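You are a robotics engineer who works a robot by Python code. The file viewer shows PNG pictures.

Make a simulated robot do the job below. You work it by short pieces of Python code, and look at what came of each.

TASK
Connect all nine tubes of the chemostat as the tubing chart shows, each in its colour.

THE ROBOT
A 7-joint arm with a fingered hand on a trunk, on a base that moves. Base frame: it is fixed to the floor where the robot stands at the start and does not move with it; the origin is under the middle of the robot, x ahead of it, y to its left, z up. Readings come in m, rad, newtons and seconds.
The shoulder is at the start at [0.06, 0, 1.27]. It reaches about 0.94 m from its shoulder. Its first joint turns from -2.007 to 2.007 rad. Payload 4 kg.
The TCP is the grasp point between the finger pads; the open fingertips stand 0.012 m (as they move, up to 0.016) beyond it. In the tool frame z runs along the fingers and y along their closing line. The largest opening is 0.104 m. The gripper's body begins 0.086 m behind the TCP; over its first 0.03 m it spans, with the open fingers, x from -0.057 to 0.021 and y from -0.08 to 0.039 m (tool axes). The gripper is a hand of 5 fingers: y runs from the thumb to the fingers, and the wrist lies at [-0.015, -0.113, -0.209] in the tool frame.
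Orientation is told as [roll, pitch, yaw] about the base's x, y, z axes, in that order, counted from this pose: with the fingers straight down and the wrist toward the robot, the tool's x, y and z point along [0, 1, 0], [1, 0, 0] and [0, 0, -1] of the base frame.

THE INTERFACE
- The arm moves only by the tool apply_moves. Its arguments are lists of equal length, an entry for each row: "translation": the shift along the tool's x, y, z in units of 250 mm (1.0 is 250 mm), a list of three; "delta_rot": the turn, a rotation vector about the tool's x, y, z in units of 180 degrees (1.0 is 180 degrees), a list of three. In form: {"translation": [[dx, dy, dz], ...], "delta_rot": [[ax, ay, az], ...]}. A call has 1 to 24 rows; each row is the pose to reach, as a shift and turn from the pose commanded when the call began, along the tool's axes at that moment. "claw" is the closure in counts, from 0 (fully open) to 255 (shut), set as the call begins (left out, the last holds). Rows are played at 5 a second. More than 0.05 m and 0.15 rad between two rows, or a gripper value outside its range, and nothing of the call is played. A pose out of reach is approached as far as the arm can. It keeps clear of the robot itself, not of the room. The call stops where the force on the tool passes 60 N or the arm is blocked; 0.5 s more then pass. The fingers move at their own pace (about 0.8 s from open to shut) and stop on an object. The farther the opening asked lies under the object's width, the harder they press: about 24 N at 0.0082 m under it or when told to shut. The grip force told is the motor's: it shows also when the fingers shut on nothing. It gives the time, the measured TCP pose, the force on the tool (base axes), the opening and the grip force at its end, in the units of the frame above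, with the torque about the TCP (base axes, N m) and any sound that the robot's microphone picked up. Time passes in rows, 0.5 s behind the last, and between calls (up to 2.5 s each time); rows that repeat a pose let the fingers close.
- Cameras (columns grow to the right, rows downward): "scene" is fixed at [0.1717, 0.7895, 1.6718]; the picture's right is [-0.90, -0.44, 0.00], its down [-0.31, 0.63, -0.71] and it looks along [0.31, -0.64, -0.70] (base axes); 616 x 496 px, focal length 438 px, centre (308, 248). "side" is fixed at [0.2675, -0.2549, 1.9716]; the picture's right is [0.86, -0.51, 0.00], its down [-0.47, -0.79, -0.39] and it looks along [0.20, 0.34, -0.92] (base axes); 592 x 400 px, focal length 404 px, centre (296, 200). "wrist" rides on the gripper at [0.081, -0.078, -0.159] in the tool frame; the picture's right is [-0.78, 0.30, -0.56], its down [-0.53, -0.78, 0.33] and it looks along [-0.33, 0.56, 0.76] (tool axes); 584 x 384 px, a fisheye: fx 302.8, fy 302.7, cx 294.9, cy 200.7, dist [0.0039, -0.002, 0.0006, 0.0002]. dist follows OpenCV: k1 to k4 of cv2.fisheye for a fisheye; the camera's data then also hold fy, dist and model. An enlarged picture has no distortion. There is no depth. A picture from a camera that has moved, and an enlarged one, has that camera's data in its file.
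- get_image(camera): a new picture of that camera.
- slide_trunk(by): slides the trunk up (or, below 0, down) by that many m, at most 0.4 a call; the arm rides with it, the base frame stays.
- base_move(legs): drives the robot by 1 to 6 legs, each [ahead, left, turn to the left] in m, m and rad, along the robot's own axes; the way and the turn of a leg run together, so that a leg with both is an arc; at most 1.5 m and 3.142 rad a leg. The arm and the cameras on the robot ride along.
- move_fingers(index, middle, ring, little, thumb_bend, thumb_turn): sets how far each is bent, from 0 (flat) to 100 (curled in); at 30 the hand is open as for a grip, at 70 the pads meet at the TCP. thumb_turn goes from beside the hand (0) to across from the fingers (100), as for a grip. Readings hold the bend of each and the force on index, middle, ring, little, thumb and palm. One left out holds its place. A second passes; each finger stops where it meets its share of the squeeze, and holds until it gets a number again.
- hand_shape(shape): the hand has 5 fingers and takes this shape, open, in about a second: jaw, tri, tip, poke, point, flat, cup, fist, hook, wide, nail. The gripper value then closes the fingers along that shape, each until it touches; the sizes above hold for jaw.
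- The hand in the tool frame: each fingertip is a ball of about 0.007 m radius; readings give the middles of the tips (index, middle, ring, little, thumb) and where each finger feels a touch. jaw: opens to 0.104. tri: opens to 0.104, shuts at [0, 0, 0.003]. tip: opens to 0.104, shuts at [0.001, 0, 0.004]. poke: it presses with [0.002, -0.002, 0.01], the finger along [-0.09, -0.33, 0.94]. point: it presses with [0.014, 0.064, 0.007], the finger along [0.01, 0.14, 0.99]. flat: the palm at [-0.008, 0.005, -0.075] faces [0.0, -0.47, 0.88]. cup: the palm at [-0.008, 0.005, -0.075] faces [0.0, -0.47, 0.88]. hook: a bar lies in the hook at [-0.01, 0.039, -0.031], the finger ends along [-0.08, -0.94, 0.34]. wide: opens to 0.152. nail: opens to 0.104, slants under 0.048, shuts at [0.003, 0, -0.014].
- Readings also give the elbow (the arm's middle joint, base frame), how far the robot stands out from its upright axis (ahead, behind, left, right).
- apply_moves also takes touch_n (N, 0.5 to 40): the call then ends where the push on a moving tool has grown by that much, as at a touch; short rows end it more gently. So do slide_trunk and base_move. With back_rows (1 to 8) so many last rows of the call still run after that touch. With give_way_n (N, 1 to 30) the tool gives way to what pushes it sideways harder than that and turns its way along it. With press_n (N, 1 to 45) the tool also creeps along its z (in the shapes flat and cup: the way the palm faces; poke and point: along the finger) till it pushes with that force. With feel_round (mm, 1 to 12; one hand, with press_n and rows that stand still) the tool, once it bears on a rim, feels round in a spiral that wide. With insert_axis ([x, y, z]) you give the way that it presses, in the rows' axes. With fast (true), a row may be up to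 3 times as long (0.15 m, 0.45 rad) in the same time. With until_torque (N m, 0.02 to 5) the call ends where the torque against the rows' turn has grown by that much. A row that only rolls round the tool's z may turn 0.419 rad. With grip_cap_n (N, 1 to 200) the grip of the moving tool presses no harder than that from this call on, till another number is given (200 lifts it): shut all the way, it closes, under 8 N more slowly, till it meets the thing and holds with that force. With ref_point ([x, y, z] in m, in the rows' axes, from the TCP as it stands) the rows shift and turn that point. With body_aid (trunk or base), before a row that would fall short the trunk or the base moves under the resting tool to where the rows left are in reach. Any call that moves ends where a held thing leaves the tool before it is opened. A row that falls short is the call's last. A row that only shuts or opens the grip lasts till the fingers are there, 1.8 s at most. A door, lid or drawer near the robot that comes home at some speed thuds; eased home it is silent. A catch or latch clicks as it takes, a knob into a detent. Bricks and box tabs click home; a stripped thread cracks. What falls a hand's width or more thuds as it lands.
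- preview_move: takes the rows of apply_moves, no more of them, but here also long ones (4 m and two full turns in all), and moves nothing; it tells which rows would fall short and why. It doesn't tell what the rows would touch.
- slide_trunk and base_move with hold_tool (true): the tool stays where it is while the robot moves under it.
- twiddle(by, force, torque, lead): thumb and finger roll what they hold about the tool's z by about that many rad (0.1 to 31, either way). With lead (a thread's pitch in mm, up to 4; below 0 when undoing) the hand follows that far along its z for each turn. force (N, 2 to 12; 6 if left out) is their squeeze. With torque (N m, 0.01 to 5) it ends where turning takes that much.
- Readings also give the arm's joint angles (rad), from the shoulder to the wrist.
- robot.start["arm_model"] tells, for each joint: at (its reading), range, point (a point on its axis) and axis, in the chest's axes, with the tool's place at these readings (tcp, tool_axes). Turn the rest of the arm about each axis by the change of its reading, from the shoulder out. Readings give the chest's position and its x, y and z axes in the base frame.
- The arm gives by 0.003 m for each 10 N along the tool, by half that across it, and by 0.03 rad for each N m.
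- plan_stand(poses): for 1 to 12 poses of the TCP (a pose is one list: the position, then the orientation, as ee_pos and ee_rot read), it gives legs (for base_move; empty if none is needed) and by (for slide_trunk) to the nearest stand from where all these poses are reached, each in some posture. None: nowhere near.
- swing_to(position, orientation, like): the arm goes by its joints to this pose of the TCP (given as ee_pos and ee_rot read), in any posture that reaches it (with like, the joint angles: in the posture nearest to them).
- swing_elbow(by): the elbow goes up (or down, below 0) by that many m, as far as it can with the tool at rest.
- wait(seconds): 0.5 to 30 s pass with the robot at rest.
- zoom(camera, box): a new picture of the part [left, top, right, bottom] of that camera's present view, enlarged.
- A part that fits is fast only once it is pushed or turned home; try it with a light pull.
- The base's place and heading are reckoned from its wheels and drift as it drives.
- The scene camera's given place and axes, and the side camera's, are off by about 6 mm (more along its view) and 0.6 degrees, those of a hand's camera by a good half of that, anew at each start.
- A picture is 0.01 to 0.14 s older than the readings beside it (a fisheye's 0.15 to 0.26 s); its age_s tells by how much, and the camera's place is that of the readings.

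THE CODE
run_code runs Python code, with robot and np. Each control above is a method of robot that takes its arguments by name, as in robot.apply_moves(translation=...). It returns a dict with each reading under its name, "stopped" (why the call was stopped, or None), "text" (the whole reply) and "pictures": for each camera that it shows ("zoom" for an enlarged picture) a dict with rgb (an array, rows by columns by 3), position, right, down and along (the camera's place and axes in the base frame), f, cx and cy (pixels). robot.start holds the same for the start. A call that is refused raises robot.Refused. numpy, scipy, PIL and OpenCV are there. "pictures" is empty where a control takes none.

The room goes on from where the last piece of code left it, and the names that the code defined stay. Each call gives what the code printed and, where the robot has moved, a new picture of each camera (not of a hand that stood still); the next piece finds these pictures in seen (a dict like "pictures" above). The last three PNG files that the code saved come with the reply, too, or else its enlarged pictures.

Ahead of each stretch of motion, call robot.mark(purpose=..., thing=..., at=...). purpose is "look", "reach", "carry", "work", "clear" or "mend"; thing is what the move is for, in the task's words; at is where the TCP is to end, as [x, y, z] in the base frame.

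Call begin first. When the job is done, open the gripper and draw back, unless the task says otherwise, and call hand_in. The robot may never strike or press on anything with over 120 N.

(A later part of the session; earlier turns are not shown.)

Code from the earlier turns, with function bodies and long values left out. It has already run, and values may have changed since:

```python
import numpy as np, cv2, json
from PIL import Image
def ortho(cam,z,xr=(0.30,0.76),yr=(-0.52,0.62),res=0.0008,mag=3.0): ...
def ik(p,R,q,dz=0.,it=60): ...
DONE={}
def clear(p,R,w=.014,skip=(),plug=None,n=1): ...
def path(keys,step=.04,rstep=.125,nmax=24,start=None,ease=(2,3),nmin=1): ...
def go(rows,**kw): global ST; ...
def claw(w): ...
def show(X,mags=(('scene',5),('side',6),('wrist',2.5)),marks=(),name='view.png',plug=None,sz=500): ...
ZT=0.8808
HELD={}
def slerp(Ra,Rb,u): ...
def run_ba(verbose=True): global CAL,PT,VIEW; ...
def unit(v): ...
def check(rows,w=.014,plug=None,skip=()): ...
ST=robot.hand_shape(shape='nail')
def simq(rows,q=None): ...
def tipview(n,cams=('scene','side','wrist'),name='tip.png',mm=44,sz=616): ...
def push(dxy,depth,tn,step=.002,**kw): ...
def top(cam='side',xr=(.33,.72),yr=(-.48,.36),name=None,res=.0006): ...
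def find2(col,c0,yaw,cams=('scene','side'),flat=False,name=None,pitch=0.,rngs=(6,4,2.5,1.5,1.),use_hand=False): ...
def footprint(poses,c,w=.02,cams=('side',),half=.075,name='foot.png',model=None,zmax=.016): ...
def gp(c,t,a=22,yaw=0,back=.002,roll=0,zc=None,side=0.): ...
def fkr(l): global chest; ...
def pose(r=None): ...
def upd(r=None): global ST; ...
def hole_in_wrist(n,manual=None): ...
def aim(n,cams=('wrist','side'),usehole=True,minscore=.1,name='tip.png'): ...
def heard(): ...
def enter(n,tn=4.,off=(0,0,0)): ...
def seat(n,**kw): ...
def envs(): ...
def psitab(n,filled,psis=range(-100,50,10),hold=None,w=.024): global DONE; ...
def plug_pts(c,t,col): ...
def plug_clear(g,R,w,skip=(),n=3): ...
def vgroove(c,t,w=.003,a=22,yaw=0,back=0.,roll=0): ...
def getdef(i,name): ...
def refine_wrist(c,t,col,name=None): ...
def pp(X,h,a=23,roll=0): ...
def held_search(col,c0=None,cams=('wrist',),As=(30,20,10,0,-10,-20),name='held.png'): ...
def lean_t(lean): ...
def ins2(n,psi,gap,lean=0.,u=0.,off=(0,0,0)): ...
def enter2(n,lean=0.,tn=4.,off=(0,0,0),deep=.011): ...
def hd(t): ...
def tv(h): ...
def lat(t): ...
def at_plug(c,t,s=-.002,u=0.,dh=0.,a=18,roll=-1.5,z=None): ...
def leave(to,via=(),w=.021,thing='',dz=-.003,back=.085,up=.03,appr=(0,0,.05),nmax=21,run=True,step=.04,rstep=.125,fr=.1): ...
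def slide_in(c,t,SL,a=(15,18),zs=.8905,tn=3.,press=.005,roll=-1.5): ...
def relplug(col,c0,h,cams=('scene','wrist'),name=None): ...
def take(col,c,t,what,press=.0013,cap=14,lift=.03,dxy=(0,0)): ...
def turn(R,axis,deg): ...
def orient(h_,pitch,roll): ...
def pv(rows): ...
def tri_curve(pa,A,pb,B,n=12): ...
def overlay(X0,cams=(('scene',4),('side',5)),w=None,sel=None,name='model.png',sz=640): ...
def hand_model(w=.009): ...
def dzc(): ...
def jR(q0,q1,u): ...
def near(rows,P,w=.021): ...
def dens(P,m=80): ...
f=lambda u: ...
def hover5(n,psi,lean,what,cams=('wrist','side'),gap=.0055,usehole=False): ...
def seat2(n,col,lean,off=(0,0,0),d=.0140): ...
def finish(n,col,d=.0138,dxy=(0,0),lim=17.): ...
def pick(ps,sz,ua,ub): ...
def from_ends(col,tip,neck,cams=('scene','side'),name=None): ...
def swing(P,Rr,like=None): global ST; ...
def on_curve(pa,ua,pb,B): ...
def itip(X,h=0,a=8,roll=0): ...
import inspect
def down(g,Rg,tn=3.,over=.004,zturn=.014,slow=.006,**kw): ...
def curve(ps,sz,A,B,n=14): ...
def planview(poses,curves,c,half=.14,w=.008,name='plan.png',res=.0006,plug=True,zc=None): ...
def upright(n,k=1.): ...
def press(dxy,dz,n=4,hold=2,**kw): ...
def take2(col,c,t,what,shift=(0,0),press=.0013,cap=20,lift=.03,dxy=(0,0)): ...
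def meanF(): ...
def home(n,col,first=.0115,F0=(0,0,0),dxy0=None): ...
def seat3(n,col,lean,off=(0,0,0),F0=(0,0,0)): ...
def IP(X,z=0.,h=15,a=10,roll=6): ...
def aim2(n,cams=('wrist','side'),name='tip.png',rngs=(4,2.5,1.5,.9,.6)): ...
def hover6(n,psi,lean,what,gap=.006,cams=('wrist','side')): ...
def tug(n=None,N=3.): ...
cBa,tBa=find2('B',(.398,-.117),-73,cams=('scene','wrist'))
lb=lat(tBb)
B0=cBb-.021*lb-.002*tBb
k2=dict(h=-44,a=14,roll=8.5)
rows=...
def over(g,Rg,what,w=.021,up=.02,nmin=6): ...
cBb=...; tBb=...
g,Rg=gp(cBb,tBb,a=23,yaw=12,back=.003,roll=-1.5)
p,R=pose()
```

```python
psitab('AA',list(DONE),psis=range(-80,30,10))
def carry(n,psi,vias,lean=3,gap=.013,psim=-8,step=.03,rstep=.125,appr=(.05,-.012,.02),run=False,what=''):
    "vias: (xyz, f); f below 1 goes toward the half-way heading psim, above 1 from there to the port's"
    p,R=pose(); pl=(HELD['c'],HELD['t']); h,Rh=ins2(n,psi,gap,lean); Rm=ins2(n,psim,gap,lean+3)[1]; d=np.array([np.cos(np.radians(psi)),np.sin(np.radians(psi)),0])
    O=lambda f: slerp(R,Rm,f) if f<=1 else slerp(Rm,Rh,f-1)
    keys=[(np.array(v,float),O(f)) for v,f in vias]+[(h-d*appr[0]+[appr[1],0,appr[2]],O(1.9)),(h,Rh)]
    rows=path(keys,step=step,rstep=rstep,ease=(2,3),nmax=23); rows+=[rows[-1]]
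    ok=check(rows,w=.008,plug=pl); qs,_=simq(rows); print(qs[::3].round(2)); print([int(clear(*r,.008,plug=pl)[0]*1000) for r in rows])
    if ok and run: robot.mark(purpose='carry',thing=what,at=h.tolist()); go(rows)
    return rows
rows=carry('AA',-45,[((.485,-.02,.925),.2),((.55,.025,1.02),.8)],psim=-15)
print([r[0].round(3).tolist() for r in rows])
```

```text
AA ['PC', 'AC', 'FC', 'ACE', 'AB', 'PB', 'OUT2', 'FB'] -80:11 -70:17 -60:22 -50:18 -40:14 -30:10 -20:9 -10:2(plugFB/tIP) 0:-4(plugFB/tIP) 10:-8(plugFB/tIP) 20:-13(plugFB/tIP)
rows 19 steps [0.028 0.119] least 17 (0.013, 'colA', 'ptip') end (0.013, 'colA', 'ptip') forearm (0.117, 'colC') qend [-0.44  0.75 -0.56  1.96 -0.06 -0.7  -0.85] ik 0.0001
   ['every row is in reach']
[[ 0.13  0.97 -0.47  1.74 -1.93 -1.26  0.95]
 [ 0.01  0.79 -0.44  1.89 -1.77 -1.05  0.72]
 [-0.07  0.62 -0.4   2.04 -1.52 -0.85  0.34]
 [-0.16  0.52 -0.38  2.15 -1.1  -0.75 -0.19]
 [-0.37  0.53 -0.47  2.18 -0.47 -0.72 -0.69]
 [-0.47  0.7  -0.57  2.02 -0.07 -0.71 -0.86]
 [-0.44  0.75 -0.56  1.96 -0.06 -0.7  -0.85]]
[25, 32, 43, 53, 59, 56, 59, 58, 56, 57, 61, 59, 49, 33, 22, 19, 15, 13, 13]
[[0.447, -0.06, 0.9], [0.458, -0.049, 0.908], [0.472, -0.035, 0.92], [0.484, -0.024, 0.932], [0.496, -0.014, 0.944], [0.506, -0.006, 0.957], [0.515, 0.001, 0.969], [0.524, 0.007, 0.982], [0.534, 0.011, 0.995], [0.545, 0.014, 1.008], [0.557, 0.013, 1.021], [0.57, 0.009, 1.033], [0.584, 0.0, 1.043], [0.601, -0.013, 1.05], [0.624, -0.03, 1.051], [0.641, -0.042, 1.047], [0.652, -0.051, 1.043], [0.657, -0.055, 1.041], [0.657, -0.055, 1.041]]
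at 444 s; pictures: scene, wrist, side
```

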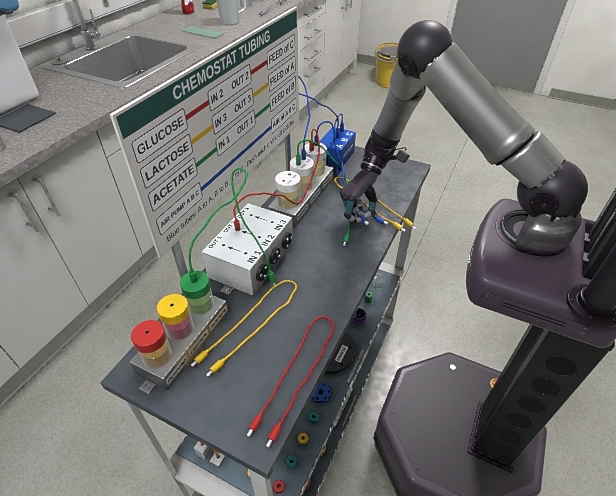

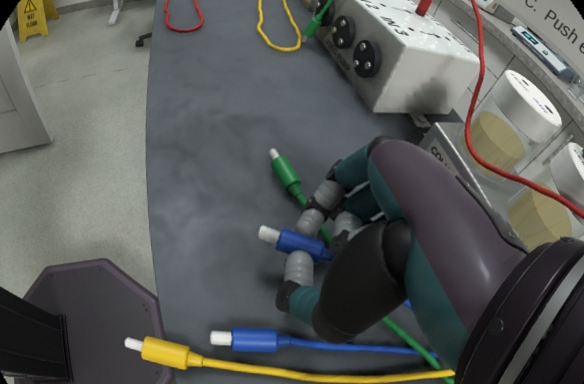

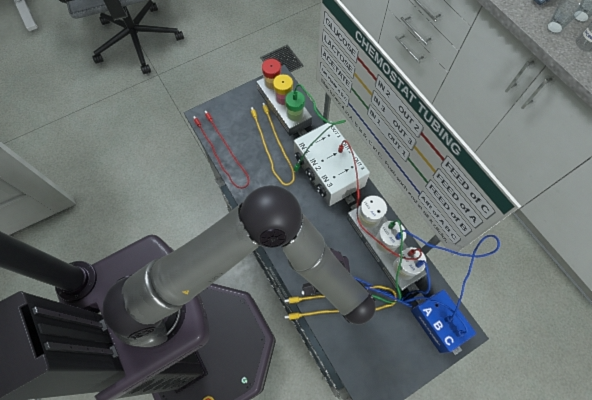

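```python
p,R=pose(); pl=(HELD['c'],HELD['t']); Rm=ins2('AA',-15,.013,6)[1]; e=np.array([.535,.012,.99])
rows=path([(np.array([.50,-.012,.925]),slerp(R,Rm,.25)),(e,slerp(R,Rm,.7))],step=.026,rstep=.115,ease=(2,1))
if check(rows,w=.008,plug=pl):
    robot.mark(purpose='carry',thing='blue tube end to AIR of column A',at=e.tolist()); go(rows)
    ps=show(np.array([.5,-.15,.92]),mags=(('scene',3),('side',2.4)),sz=560)
```

```text
rows 11 steps [0.02 0.11] least 0 (0.0244, 'table', 'pbody') end (0.0529, 'pump', 'iDIP') forearm (0.117, 'colC') qend [-0.12  0.57 -0.37  2.15 -1.14 -0.82 -0.2 ] ik 0.0
   ['every row is in reach']
t 446.5 stop None pos [0.5349, 0.0123, 0.9899] F [-0.6, 0.1, 0.2] T [0.04, 0.06, 0.02] w 0.0069 grip 9.0 ff [9.7, 0.1, 0.0, 0.0, 9.9, 0.0]
  q [-0.119, 0.564, -0.36, 2.155, -1.134, -0.806, -0.208] elbow [0.2471, 0.0235, 1.4721] trunk [-0.755, 0.235] tips [0.0028, 0.0105, -0.0131] [0.0024, -0.0133, -0.0154]
  > touch: [[0.0048, 0.0049, -0.0141], -, -, -, [0.0026, -0.0083, -0.0152]]
  > joints allow a turn about the tool's z of: [6.283, -4.887]
  > stops so far: 1
  off [-0.1587 -0.0051  0.2368] [-0.41  0.02 -0.19]
at 447 s; pictures: scene, wrist, side, view.png
```

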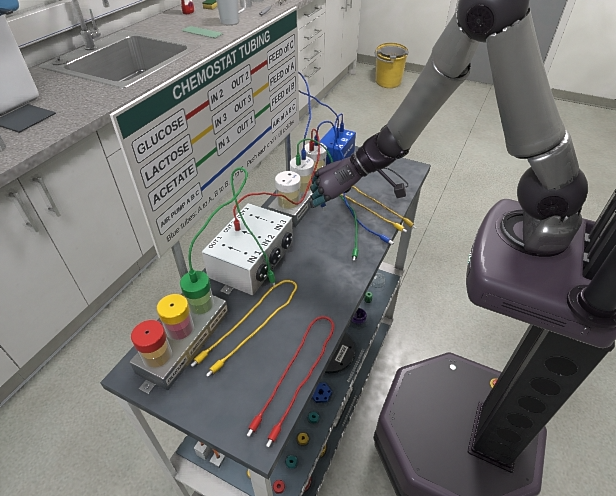

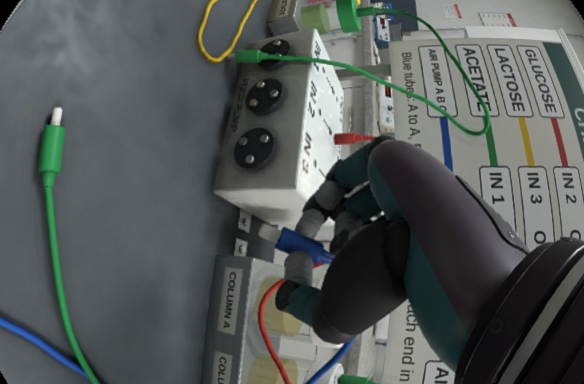

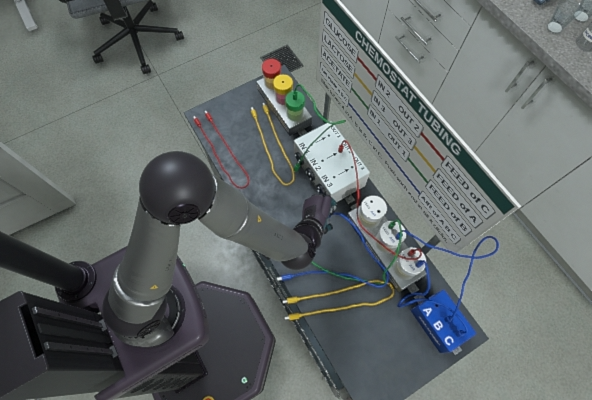

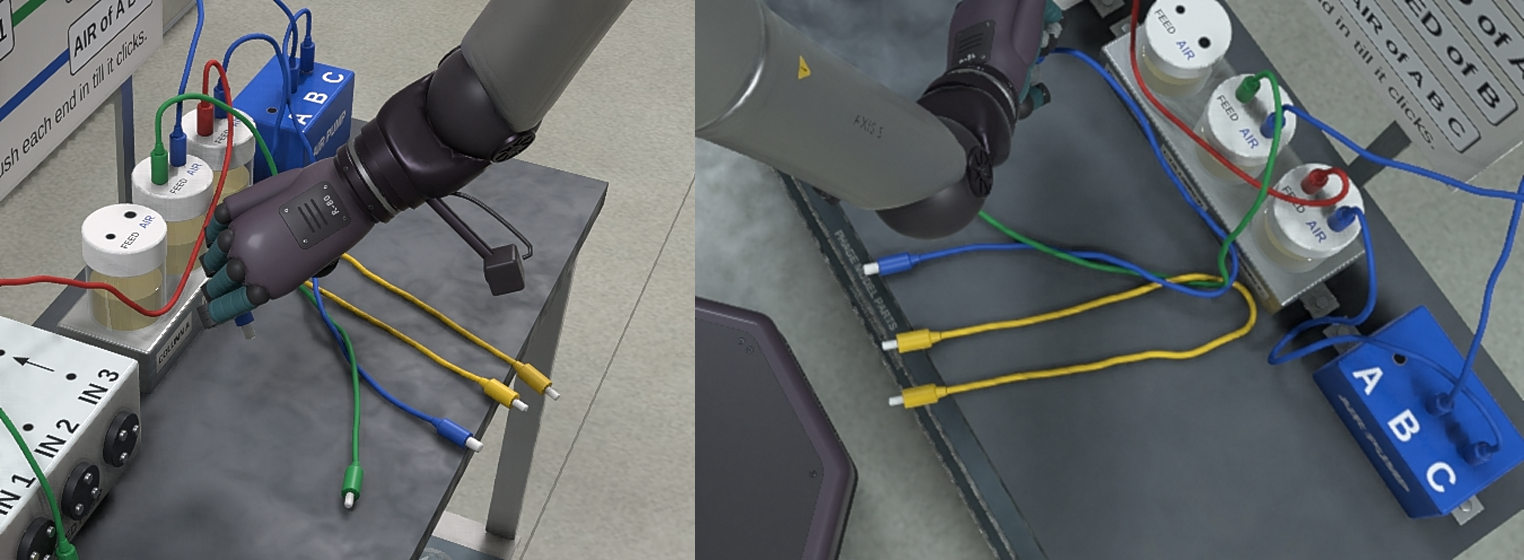

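```python
held_search('B',name=None,As=(30,22,14,6))
p,R=pose(); pl=(HELD['c'],HELD['t']); h,Rh=ins2('AA',-35,.012,5); d=np.array([np.cos(np.radians(-35)),np.sin(np.radians(-35)),0])
rows=path([(np.array([.555,.015,1.04]),slerp(R,Rh,.4)),(h-d*.045+[-.008,0,.02],slerp(R,Rh,.92)),(h,Rh)],step=.024,rstep=.11,ease=(1,3)); rows+=[rows[-1]]
print([int(clear(*r,.008,plug=pl)[0]*1000) for r in rows])
if check(rows,w=.008,plug=pl):
    robot.mark(purpose='carry',thing='blue tube end to AIR of column A',at=h.tolist()); go(rows)
    e=aim2('AA'); ps=show(np.array([.52,-.1,.95]),mags=(('scene',3),('side',2.4)),sz=560)
```

```text
held [  5.   -2.  -13.7] a,side (np.float64(22.4), np.float64(3.0)) pinch at -1.5 miss [-0.1  0.2  0.1] inl 67 74 shift [[-0.0, 0.0]] | world tip [0.5114 0.0214 0.9777] tilt [-25.8  16.2]
[55, 63, 66, 55, 39, 27, 22, 17, 14, 12, 12]
rows 11 steps [0.022 0.094] least 9 (0.012, 'colA', 'ptip') end (0.012, 'colA', 'ptip') forearm (0.156, 'colA') qend [-0.3   0.72 -0.51  1.94 -0.46 -0.74 -0.73] ik 0.0001
   ['every row is in reach']
t 450.1 stop None pos [0.6603, -0.0516, 1.0395] F [0.1, -0.1, -0.3] T [0.02, -0.01, -0.02] w 0.007 grip 8.5 ff [10.1, 0.1, 0.0, 0.1, 10.4, 0.0]
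  q [-0.295, 0.712, -0.501, 1.953, -0.459, -0.747, -0.737] elbow [0.2796, 0.066, 1.438] trunk [-0.755, 0.235] tips [0.0028, 0.0105, -0.0131] [-0.0004, -0.0118, -0.016]
  > touch: [[0.0029, 0.0058, -0.0147], -, -, -, [0.0001, -0.0076, -0.0153]]
  > joints allow a turn about the tool's z of: [5.585, -0.524]
  > stops so far: 1
  off [-0.8049  0.5514 -0.4555] [ 0.13 -0.07  0.11]
held [  3.3  -1.  -11.8] a,side (np.float64(16.8), np.float64(-5.0)) pinch at -0.9 miss [ 0.6 -0.7 -2.3] inl 60 68 shift [[-0.0, 0.0]] | world tip [ 0.6434 -0.0467  1.0177] tilt [-13.   -0.7]
all views: moved [-0.4 -0.3 -0. ] points [67, 25] inl 76 92 shift [[-0.1, -0.5], [0.0, 0.0]]
a,side (np.float64(17.6), np.float64(-3.7)) tip to port mm [  2.2   1.5 -12.6] tilt [-11.7  -0. ]
at 457 s; pictures: scene, wrist, side, tip.png, view.png
```

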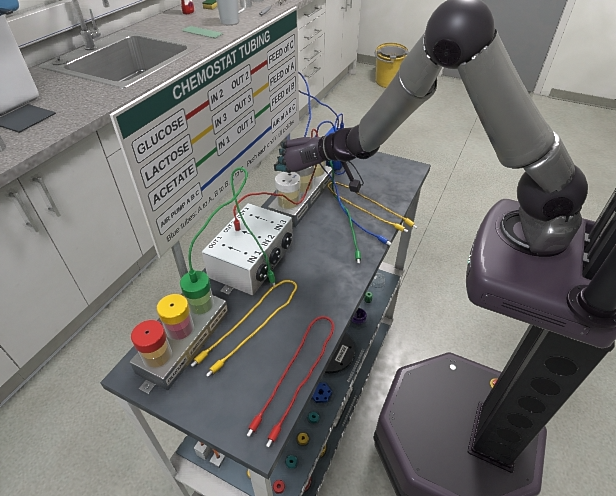

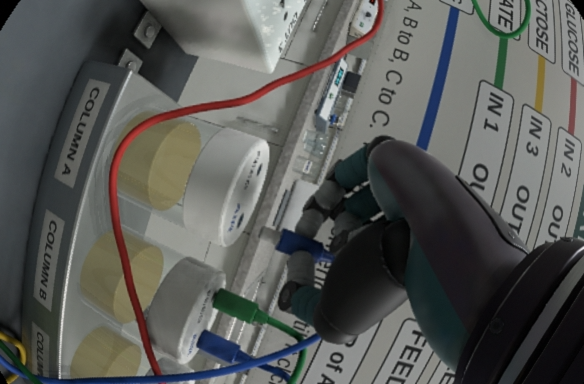

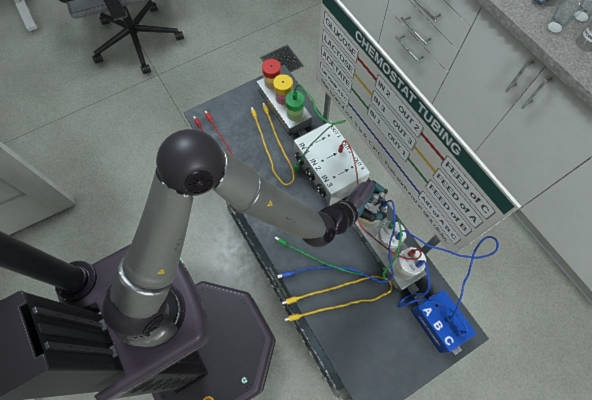

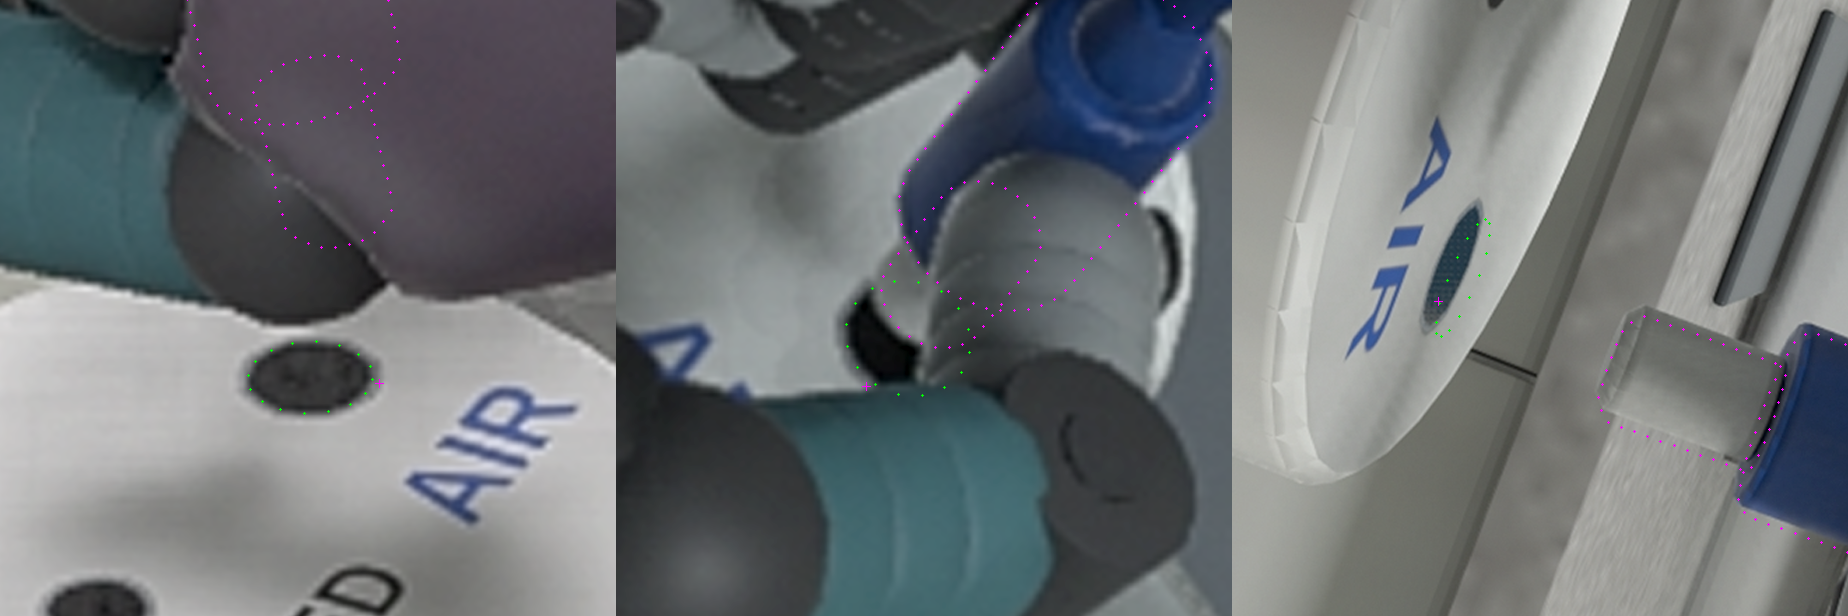

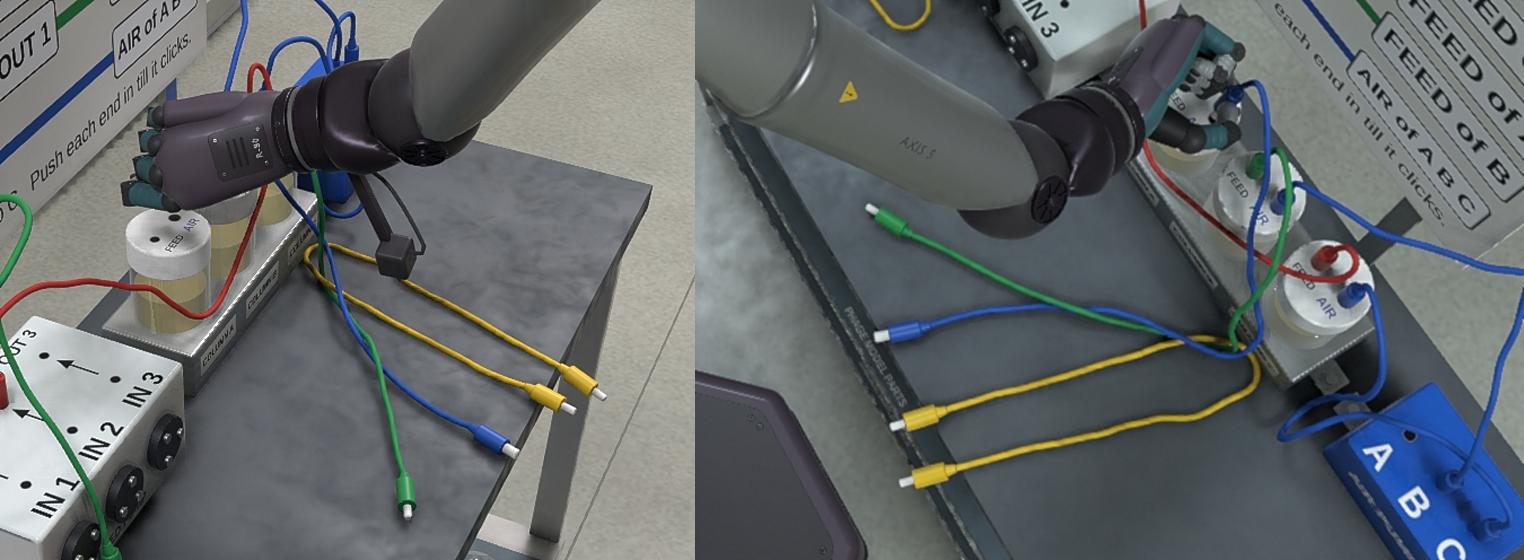

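```python
e=hover6('AA',-35,5,'blue tube end to AIR of column A',gap=.005)
```

```text
seated [(0.0051, 'colA', 'ttip'), (0.0102, 'colB', 'tIP'), (0.0221, 'plugFB', 'ttip')]
rows 5 steps [0.002 0.061] least 3 (0.005, 'colA', 'ptip') end (0.005, 'colA', 'ptip') forearm (0.146, 'colA') qend [-0.32  0.8  -0.5   1.99 -0.24 -0.94 -0.82] ik 0.0
   ['every row is in reach']
t 461.1 stop None pos [0.6585, -0.0512, 1.0342] F [-0.3, 0.7, -0.8] T [-0.01, -0.03, 0.02] w 0.0063 grip 8.7 ff [8.5, 0.0, 0.0, 0.0, 8.4, 0.0]
  q [-0.319, 0.792, -0.501, 1.99, -0.243, -0.941, -0.819] elbow [0.2982, 0.077, 1.4186] trunk [-0.755, 0.235] tips [0.0047, 0.0104, -0.0133] [0.003, -0.0134, -0.0167]
  > touch: [[0.005, 0.0048, -0.0124], -, -, -, [0.0025, -0.007, -0.0157]]
  > joints allow a turn about the tool's z of: [6.283, -0.873]
  > stops so far: 1
  off [0.2241 0.7085 0.3187] [-0.15  0.16  0.21]
held [  4.9  -1.4 -11.9] a,side (np.float64(11.5), np.float64(-4.4)) pinch at -2.3 miss [ 0.4 -0.1 -2.2] inl 62 72 shift [[-0.0, 0.0]] | world tip [ 0.6433 -0.0424  1.0092] tilt [-9.4  5.8]
all views: moved [ 0.3 -0.4  0.9] points [68, 27] inl 83 95 shift [[-0.6, -0.6], [0.2, -0.0]]
a,side (np.float64(13.2), np.float64(-3.7)) tip to port mm [ 1.5 -2.1 -5.1] tilt [-7.7  5.3]
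at 462 s; pictures: scene, wrist, side, tip.png
```

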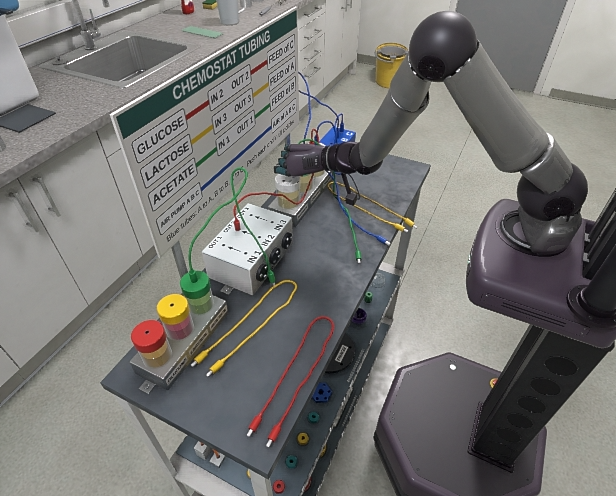

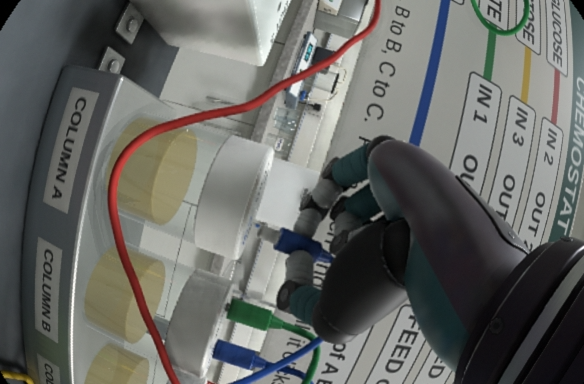

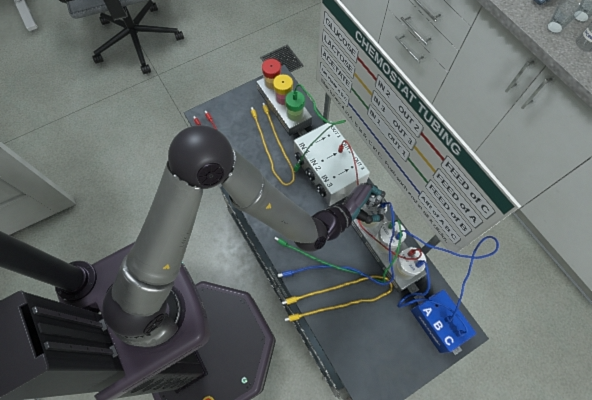

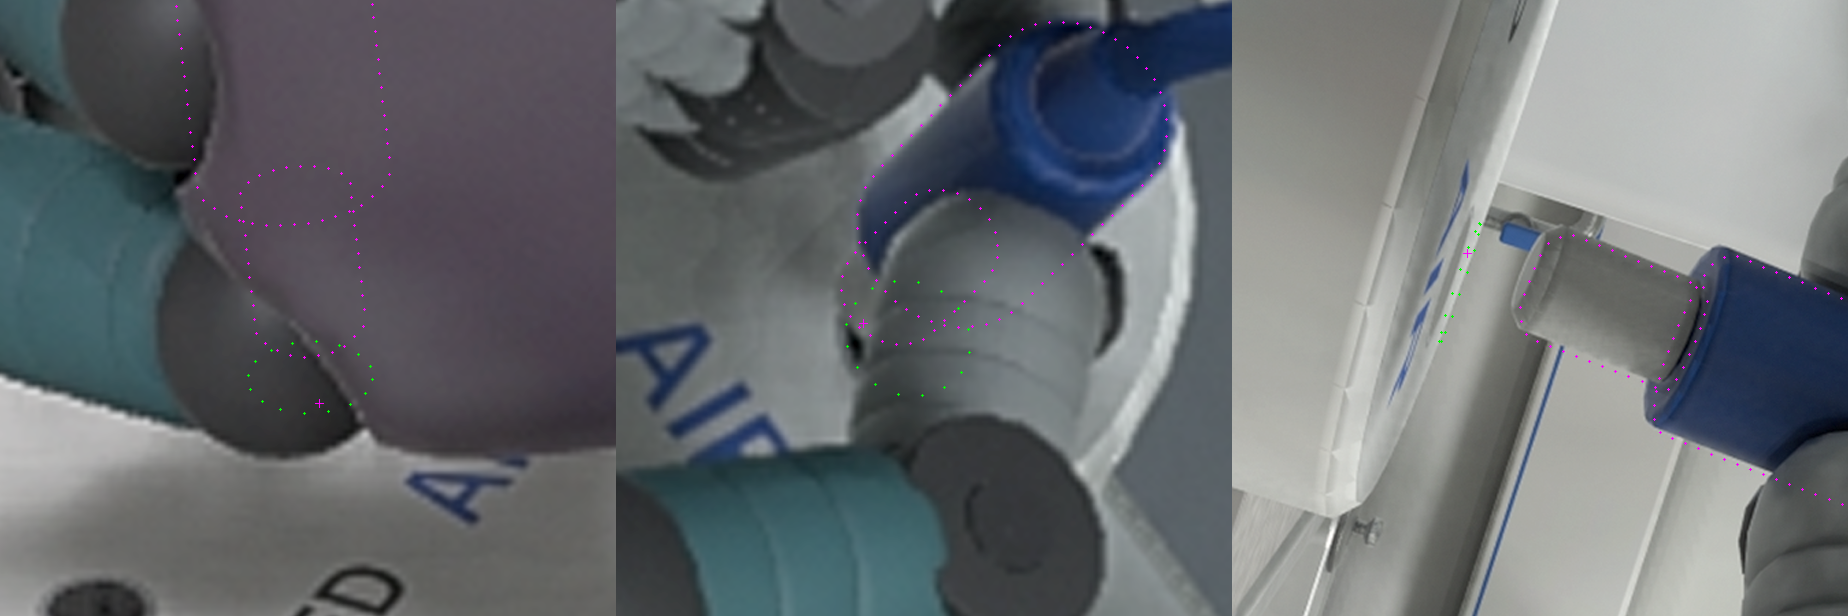

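```python
def depth(n): p,R=pose(); return PT[n][2]-(p+R@(HELD['c']+.025*HELD['t']))[2]
def seat4(n,col,lean,off=(0,0,0),F0=(0,0,0)):
    dep=enter2(n,lean,tn=4.5,off=off)
    if ST['width']<.004: return False
    if dep<.0045:
        e=aim2(n); dep=e[2]
        if dep<.0012 or np.linalg.norm(e[:2])>.0018: return False
        t=pose()[1]@HELD['t']; push(np.clip(t[:2]*.018,-.002,.002),.0105-dep,6.); dep=depth(n); print('depth',dep)
        if dep<.0045: tipview(n); return False
    if np.linalg.norm((np.array(ST['contact_force'])-F0)[:2])>3.2: tipview(n); return False
    return home(n,col,first=float(np.clip(.0205-dep,.007,.0155)),F0=F0)
ok=seat4('AA','B',9)
```

```text
t 464.1 stop stopped in row 9: the force on the tool changed by as much as was asked; the commanded pose now lies on the row's line, as far along as the tool got pos [0.6573, -0.0531, 1.0213] F [0.1, -0.3, -1.7] T [0.02, -0.04, 0.02] w 0.0059 grip 16.6 ff [15.1, 0.0, 0.1, 0.1, 16.3, 0.0]
  q [-0.312, 0.826, -0.494, 1.991, -0.223, -0.979, -0.826] elbow [0.3042, 0.0794, 1.4135] trunk [-0.755, 0.235] tips [0.0029, 0.0089, -0.0126] [0.0017, -0.0126, -0.0152]
  > touch: [[0.0032, 0.0054, -0.015], -, -, -, [0.0018, -0.0083, -0.014]]
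  > joints allow a turn about the tool's z of: [6.283, -0.873]
  > stops so far: 1
  > stopped in row 9: the force on the tool changed by as much as was asked; the commanded pose now lies on the row's line, as far along as the tool got
  off [ 0.6261 -2.0666  3.2732] [ 0.26  0.04 -0.01]
depth mm 6.8
t 465.8 stop None pos [0.6571, -0.0516, 1.0139] F [0.6, 0.5, 7.8] T [0.08, 0.05, -0.01] w 0.0067 grip 21.7 ff [20.1, 0.1, 0.0, 0.1, 20.8, 0.0]
  q [-0.309, 0.853, -0.487, 1.984, -0.208, -1.002, -0.829] elbow [0.3127, 0.081, 1.4025] trunk [-0.755, 0.235] tips [0.0034, 0.0099, -0.0138] [0.0006, -0.0124, -0.0159]
  > mean force: [0.88, -0.23, 7.99]
  > touch: [[0.0035, 0.0049, -0.0135], -, -, -, [0.0023, -0.0072, -0.0142]]
  > joints allow a turn about the tool's z of: [6.283, -0.873]
  > heard: snap
  > stops so far: 1
  off [0.0359 1.0013 5.7738] [ 0.09 -0.2   0.01]
  sank 7.8 ['heard: snap']
t 466.8 stop None pos [0.6566, -0.053, 1.0146] F [2.3, 0.5, -0.1] T [0.03, -0.01, -0.01] w 0.0066 grip 20.0 ff [20.6, 0.0, 0.0, 0.1, 20.4, 0.0]
  q [-0.309, 0.846, -0.489, 1.988, -0.213, -0.997, -0.827] elbow [0.3111, 0.0828, 1.4067] trunk [-0.755, 0.235] tips [0.0034, 0.0099, -0.0138] [0.0014, -0.0116, -0.0156]
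  > touch: [[0.0029, 0.0052, -0.014], -, -, -, [0.0016, -0.0076, -0.0143]]
  > joints allow a turn about the tool's z of: [6.283, -0.873]
  > stops so far: 1
  off [-0.1284 -1.763  -5.2776] [-0.02  0.21 -0.07]
t 468.0 stop None pos [0.656, -0.0531, 1.0174] F [-0.9, -0.1, -5.1] T [-0.08, -0.04, 0.01] w 0.0058 grip 21.9 ff [15.3, 0.0, 0.0, 0.1, 16.0, 0.0]
  q [-0.311, 0.841, -0.49, 1.99, -0.216, -0.991, -0.829] elbow [0.3055, 0.0801, 1.4086] trunk [-0.755, 0.235] tips [0.0028, 0.0088, -0.0126] [0.0034, -0.0128, -0.0167]
  > touch: [[0.0027, 0.0048, -0.0129], -, -, -, [0.003, -0.008, -0.0147]]
  > joints allow a turn about the tool's z of: [6.283, -0.873]
  > stops so far: 1
  off [-0.1198 -0.4047 -0.0886] [-0.12  0.1   0.02]
pull N -5.1
snapped True {'PC': 'B', 'AC': 'B', 'FC': 'R', 'ACE': 'G', 'AB': 'B', 'PB': 'B', 'OUT2': 'R', 'FB': 'G', 'AA': 'B'}
at 468 s; pictures: scene, wrist, side, tip.png
```

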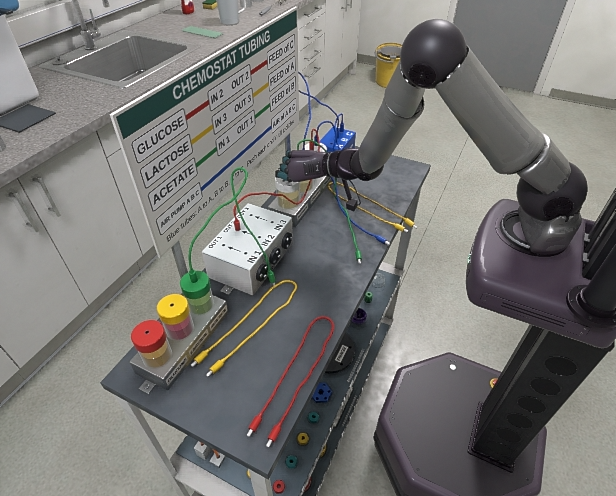

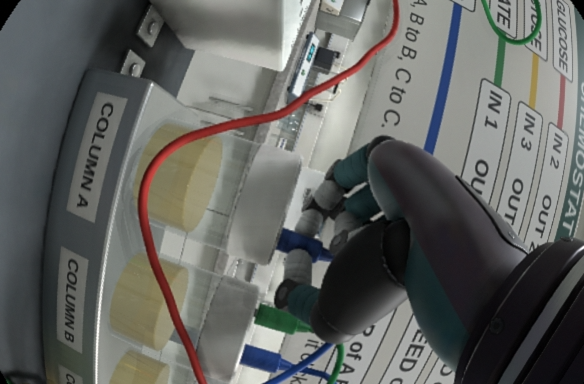

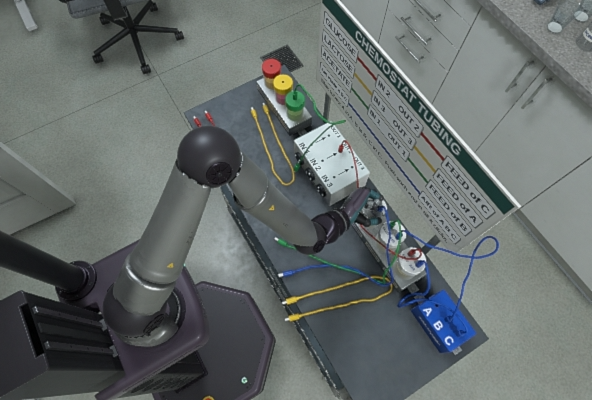

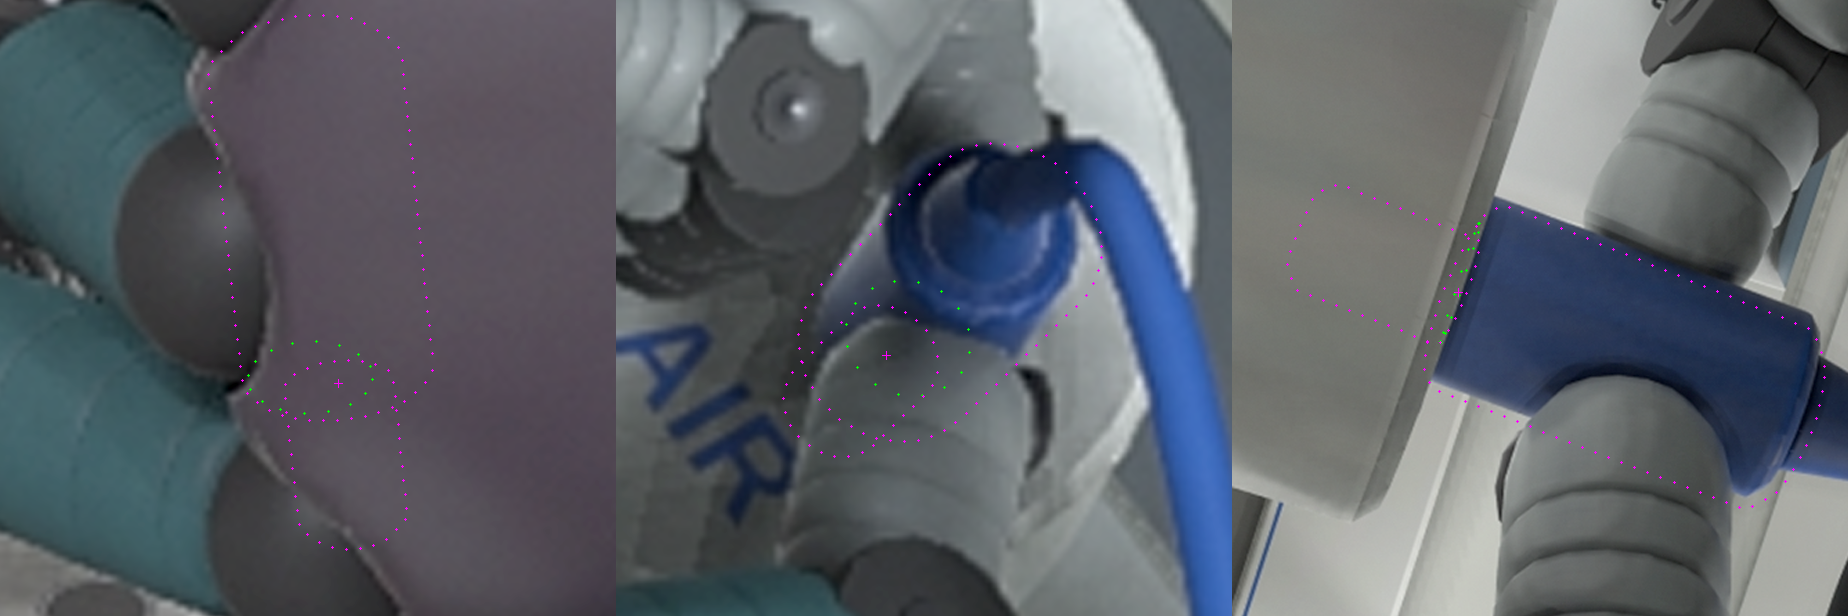

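```python
src=inspect.getsource(tug).replace('+.0022','+.0033'); exec(src)
o1=ortho('side',ZT+.005,xr=(.30,.66),yr=(-.30,.08),res=.00038,mag=6)
Image.fromarray(o1).save('o.png')
ps=show(np.array([.57,-.18,.93]),mags=(('scene',6),('side',6),('wrist',2)),sz=480)
cYb,tYb=find2('Y',(.36,-.109,.89),-68,name='f.png',rngs=(12,8,5,3,1.5,1)); cYa,tYa=find2('Y',(.345,-.144,.89),-70,rngs=(12,8,5,3,1.5,1)); cBa,tBa=find2('B',(.375,-.05),-50,rngs=(12,8,5,3,1.5,1)); cGa,tGa=find2('G',(.41,.03),-20,rngs=(12,8,5,3,1.5,1))
```

```text
plug [ 0.3462 -0.1063  0.8877] yaw -76.2 pitch -1.1 inl 109 118
plug [ 0.3394 -0.1506  0.8784] yaw -63.4 pitch 13.5 inl 26 47
plug [ 0.3742 -0.0392  0.8875] yaw -72.4 pitch 0.1 inl 95 114
plug [0.406  0.043  0.8871] yaw -27.9 pitch 0.8 inl 89 96
at 468 s; pictures: o.png, view.png, f.png
```

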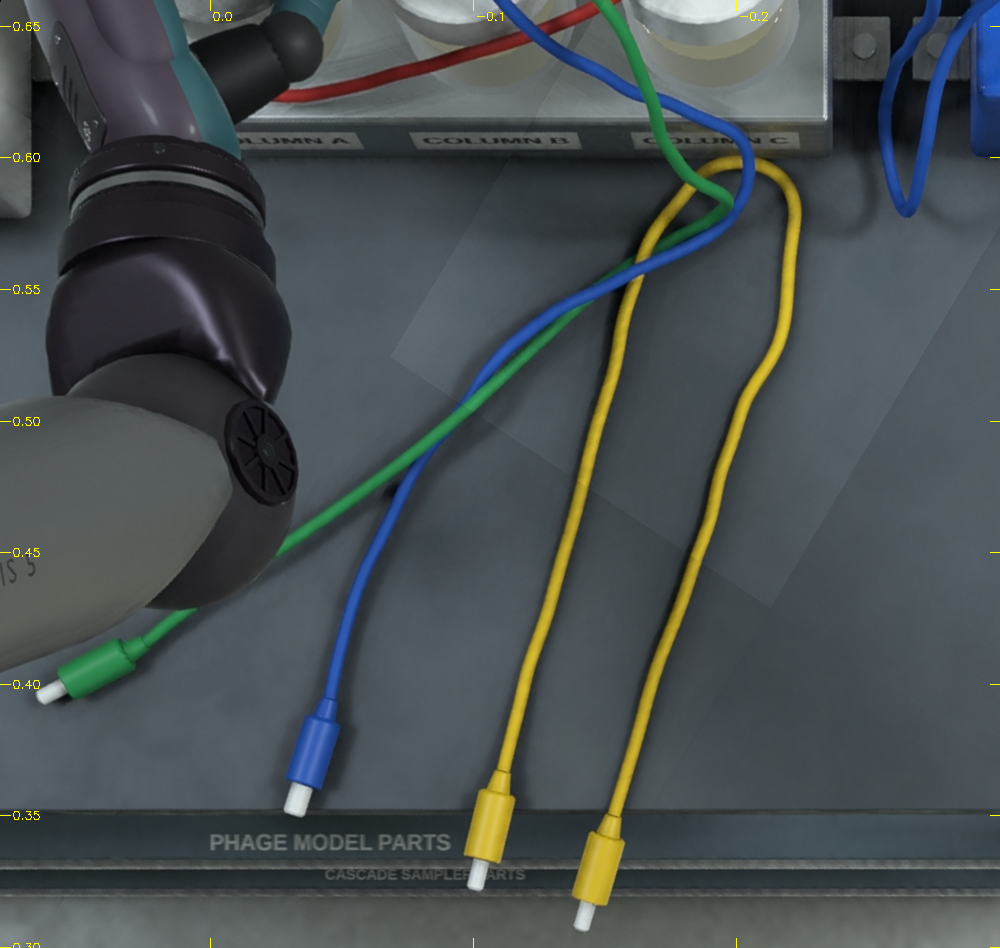

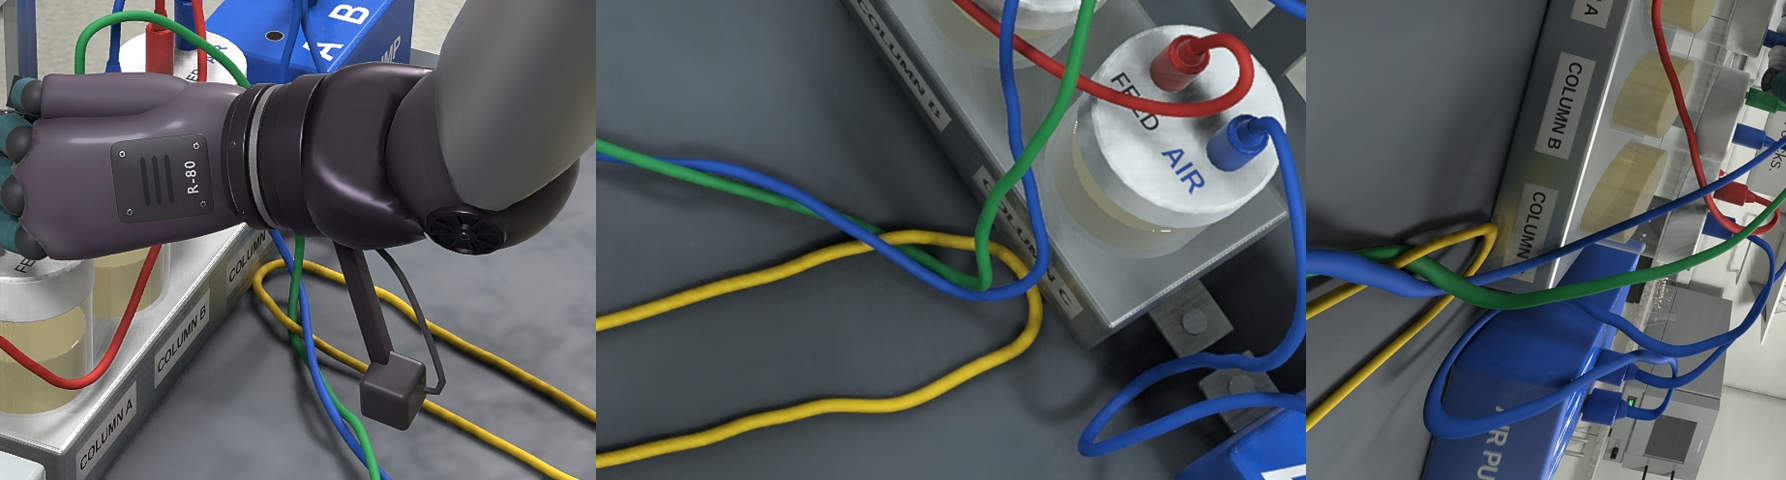

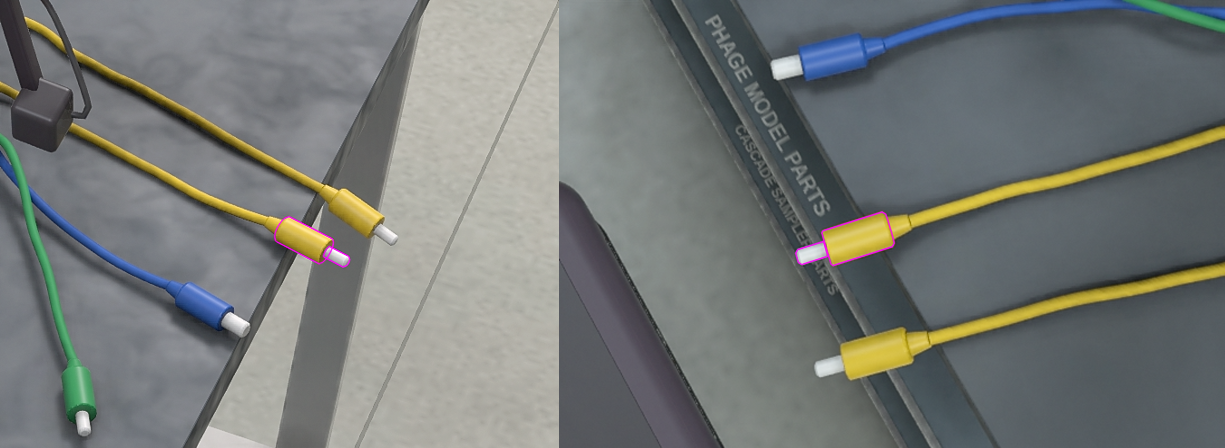

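```python
cYa,tYa=find2('Y',(.331,-.149,.886),-76,name='f.png',rngs=(8,5,3,1.5,1)); print((cYa-cYb)@lat(tYb),(cYa-cYb)@tYb)
G=[gp(cYb,tYb,a=23,yaw=y,back=.003,roll=0) for y in(0,-10,10)]
footprint(G,cYb,w=.021,cams=('side',),half=.07)
for g,Rg in G:
    q,e=ik(g,Rg,np.array([0.2,1.0,-.5,1.8,-2.,-1.3,.9]),dz=-.1); print(q.round(2),e)
```

```text
plug [ 0.3306 -0.1467  0.8799] yaw -72.7 pitch -10.1 inl 116 123
-0.042921454864060744 0.005607597624399071
[ 0.18  1.02 -0.53  1.8  -2.2  -1.32  0.63] 1.8610224264343112e-05
[ 0.22  1.   -0.53  1.85 -2.11 -1.29  0.67] 4.1916866066982924e-05
[ 0.14  1.03 -0.53  1.76 -2.29 -1.34  0.58] 2.4728629650839735e-05
at 468 s; pictures: f.png, foot.png
```

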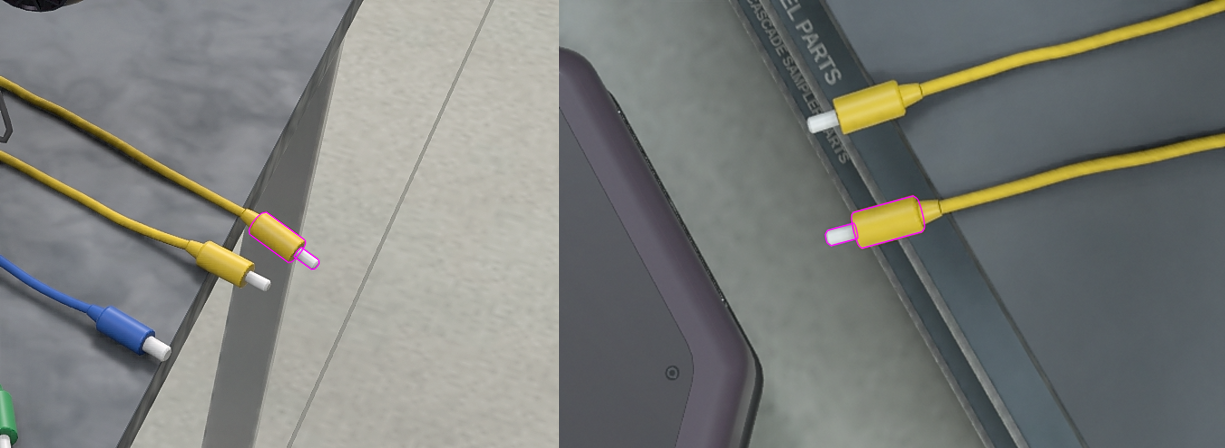

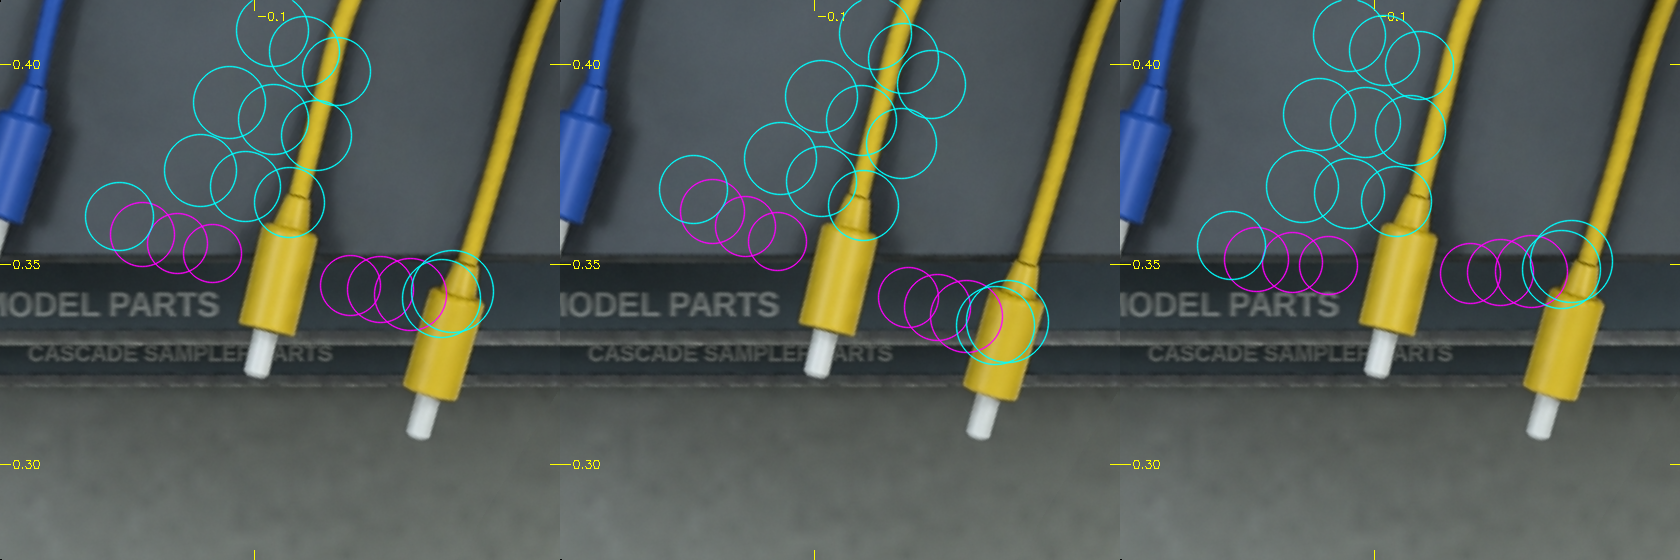

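```python
def leave2(to,vias,what,w=.021,dz=-.002,back=.075,up=.032,appr=(0,0,.05),Rm=None,run=False,step=.04,rstep=.125,side=(0,0),fr=.1):
    "let go, draw back along the fingers, and go on to the pose 'to'; vias (xyz,f): f<=1 toward Rm, above 1 from Rm to the goal"
    p,R=pose(); d=unit(np.r_[R[:2,2],0]); p1=p+[0,0,dz]; g,Rg=to; Rm=slerp(R,Rg,.5) if Rm is None else Rm
    O=lambda f: slerp(R,Rm,f) if f<=1 else slerp(Rm,Rg,f-1)
    keys=[(p1-d*.03+[0,0,.005],R),(p1-d*back+np.r_[side,up],O(fr))]+[(np.array(v,float),O(f)) for v,f in vias]+[(g+np.array(appr),Rg),(g,Rg)]
    rows=[(p1,R),(p1,R)]+path(keys,step=step,rstep=rstep,start=(p1,R),ease=(4,3),nmax=21); rows+=[rows[-1]]
    ok=check(rows[3:],w=w); qs,_=simq(rows); print(qs[::3].round(2)); print([int(clear(*r,w)[0]*1000) for r in rows[2:]])
    if ok and run: robot.mark(purpose='reach',thing=what,at=g.tolist()); go(rows,claw=claw(w))
    return rows
g,Rg=gp(cYb,tYb,a=23,yaw=-4,back=.003,roll=0); hov=g+[0,0,.022]
rows=leave2((hov,Rg),[((.47,-.02,1.04),1.05)],'yellow tube end for FEED A',dz=-.0025,side=(-.012,0))
```

```text
rows 19 steps [0.033 0.118] least 0 (0.0093, 'colA', 'ttip') end (0.0216, 'table', 'itip') forearm (0.143, 'table') qend [ 0.24  0.94 -0.48  1.83 -2.23 -1.29  0.7 ] ik 0.0001
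   ['every row is in reach']
[[-0.31  0.85 -0.49  1.98 -0.21 -0.99 -0.83]
 [-0.34  0.81 -0.49  2.05 -0.19 -1.   -0.85]
 [-0.38  0.53 -0.48  2.24 -0.37 -0.8  -0.76]
 [-0.11  0.32 -0.32  2.24 -1.15 -0.52 -0.1 ]
 [ 0.02  0.34 -0.36  2.15 -1.9  -0.73  0.58]
 [ 0.12  0.53 -0.45  2.03 -2.15 -1.07  0.74]
 [ 0.23  0.85 -0.48  1.87 -2.26 -1.29  0.73]
 [ 0.24  0.94 -0.48  1.83 -2.23 -1.29  0.7 ]]
[4, 9, 19, 38, 57, 72, 86, 99, 111, 124, 129, 133, 127, 113, 96, 73, 49, 31, 21, 21]
at 468 s; pictures: scene, wrist, side
```

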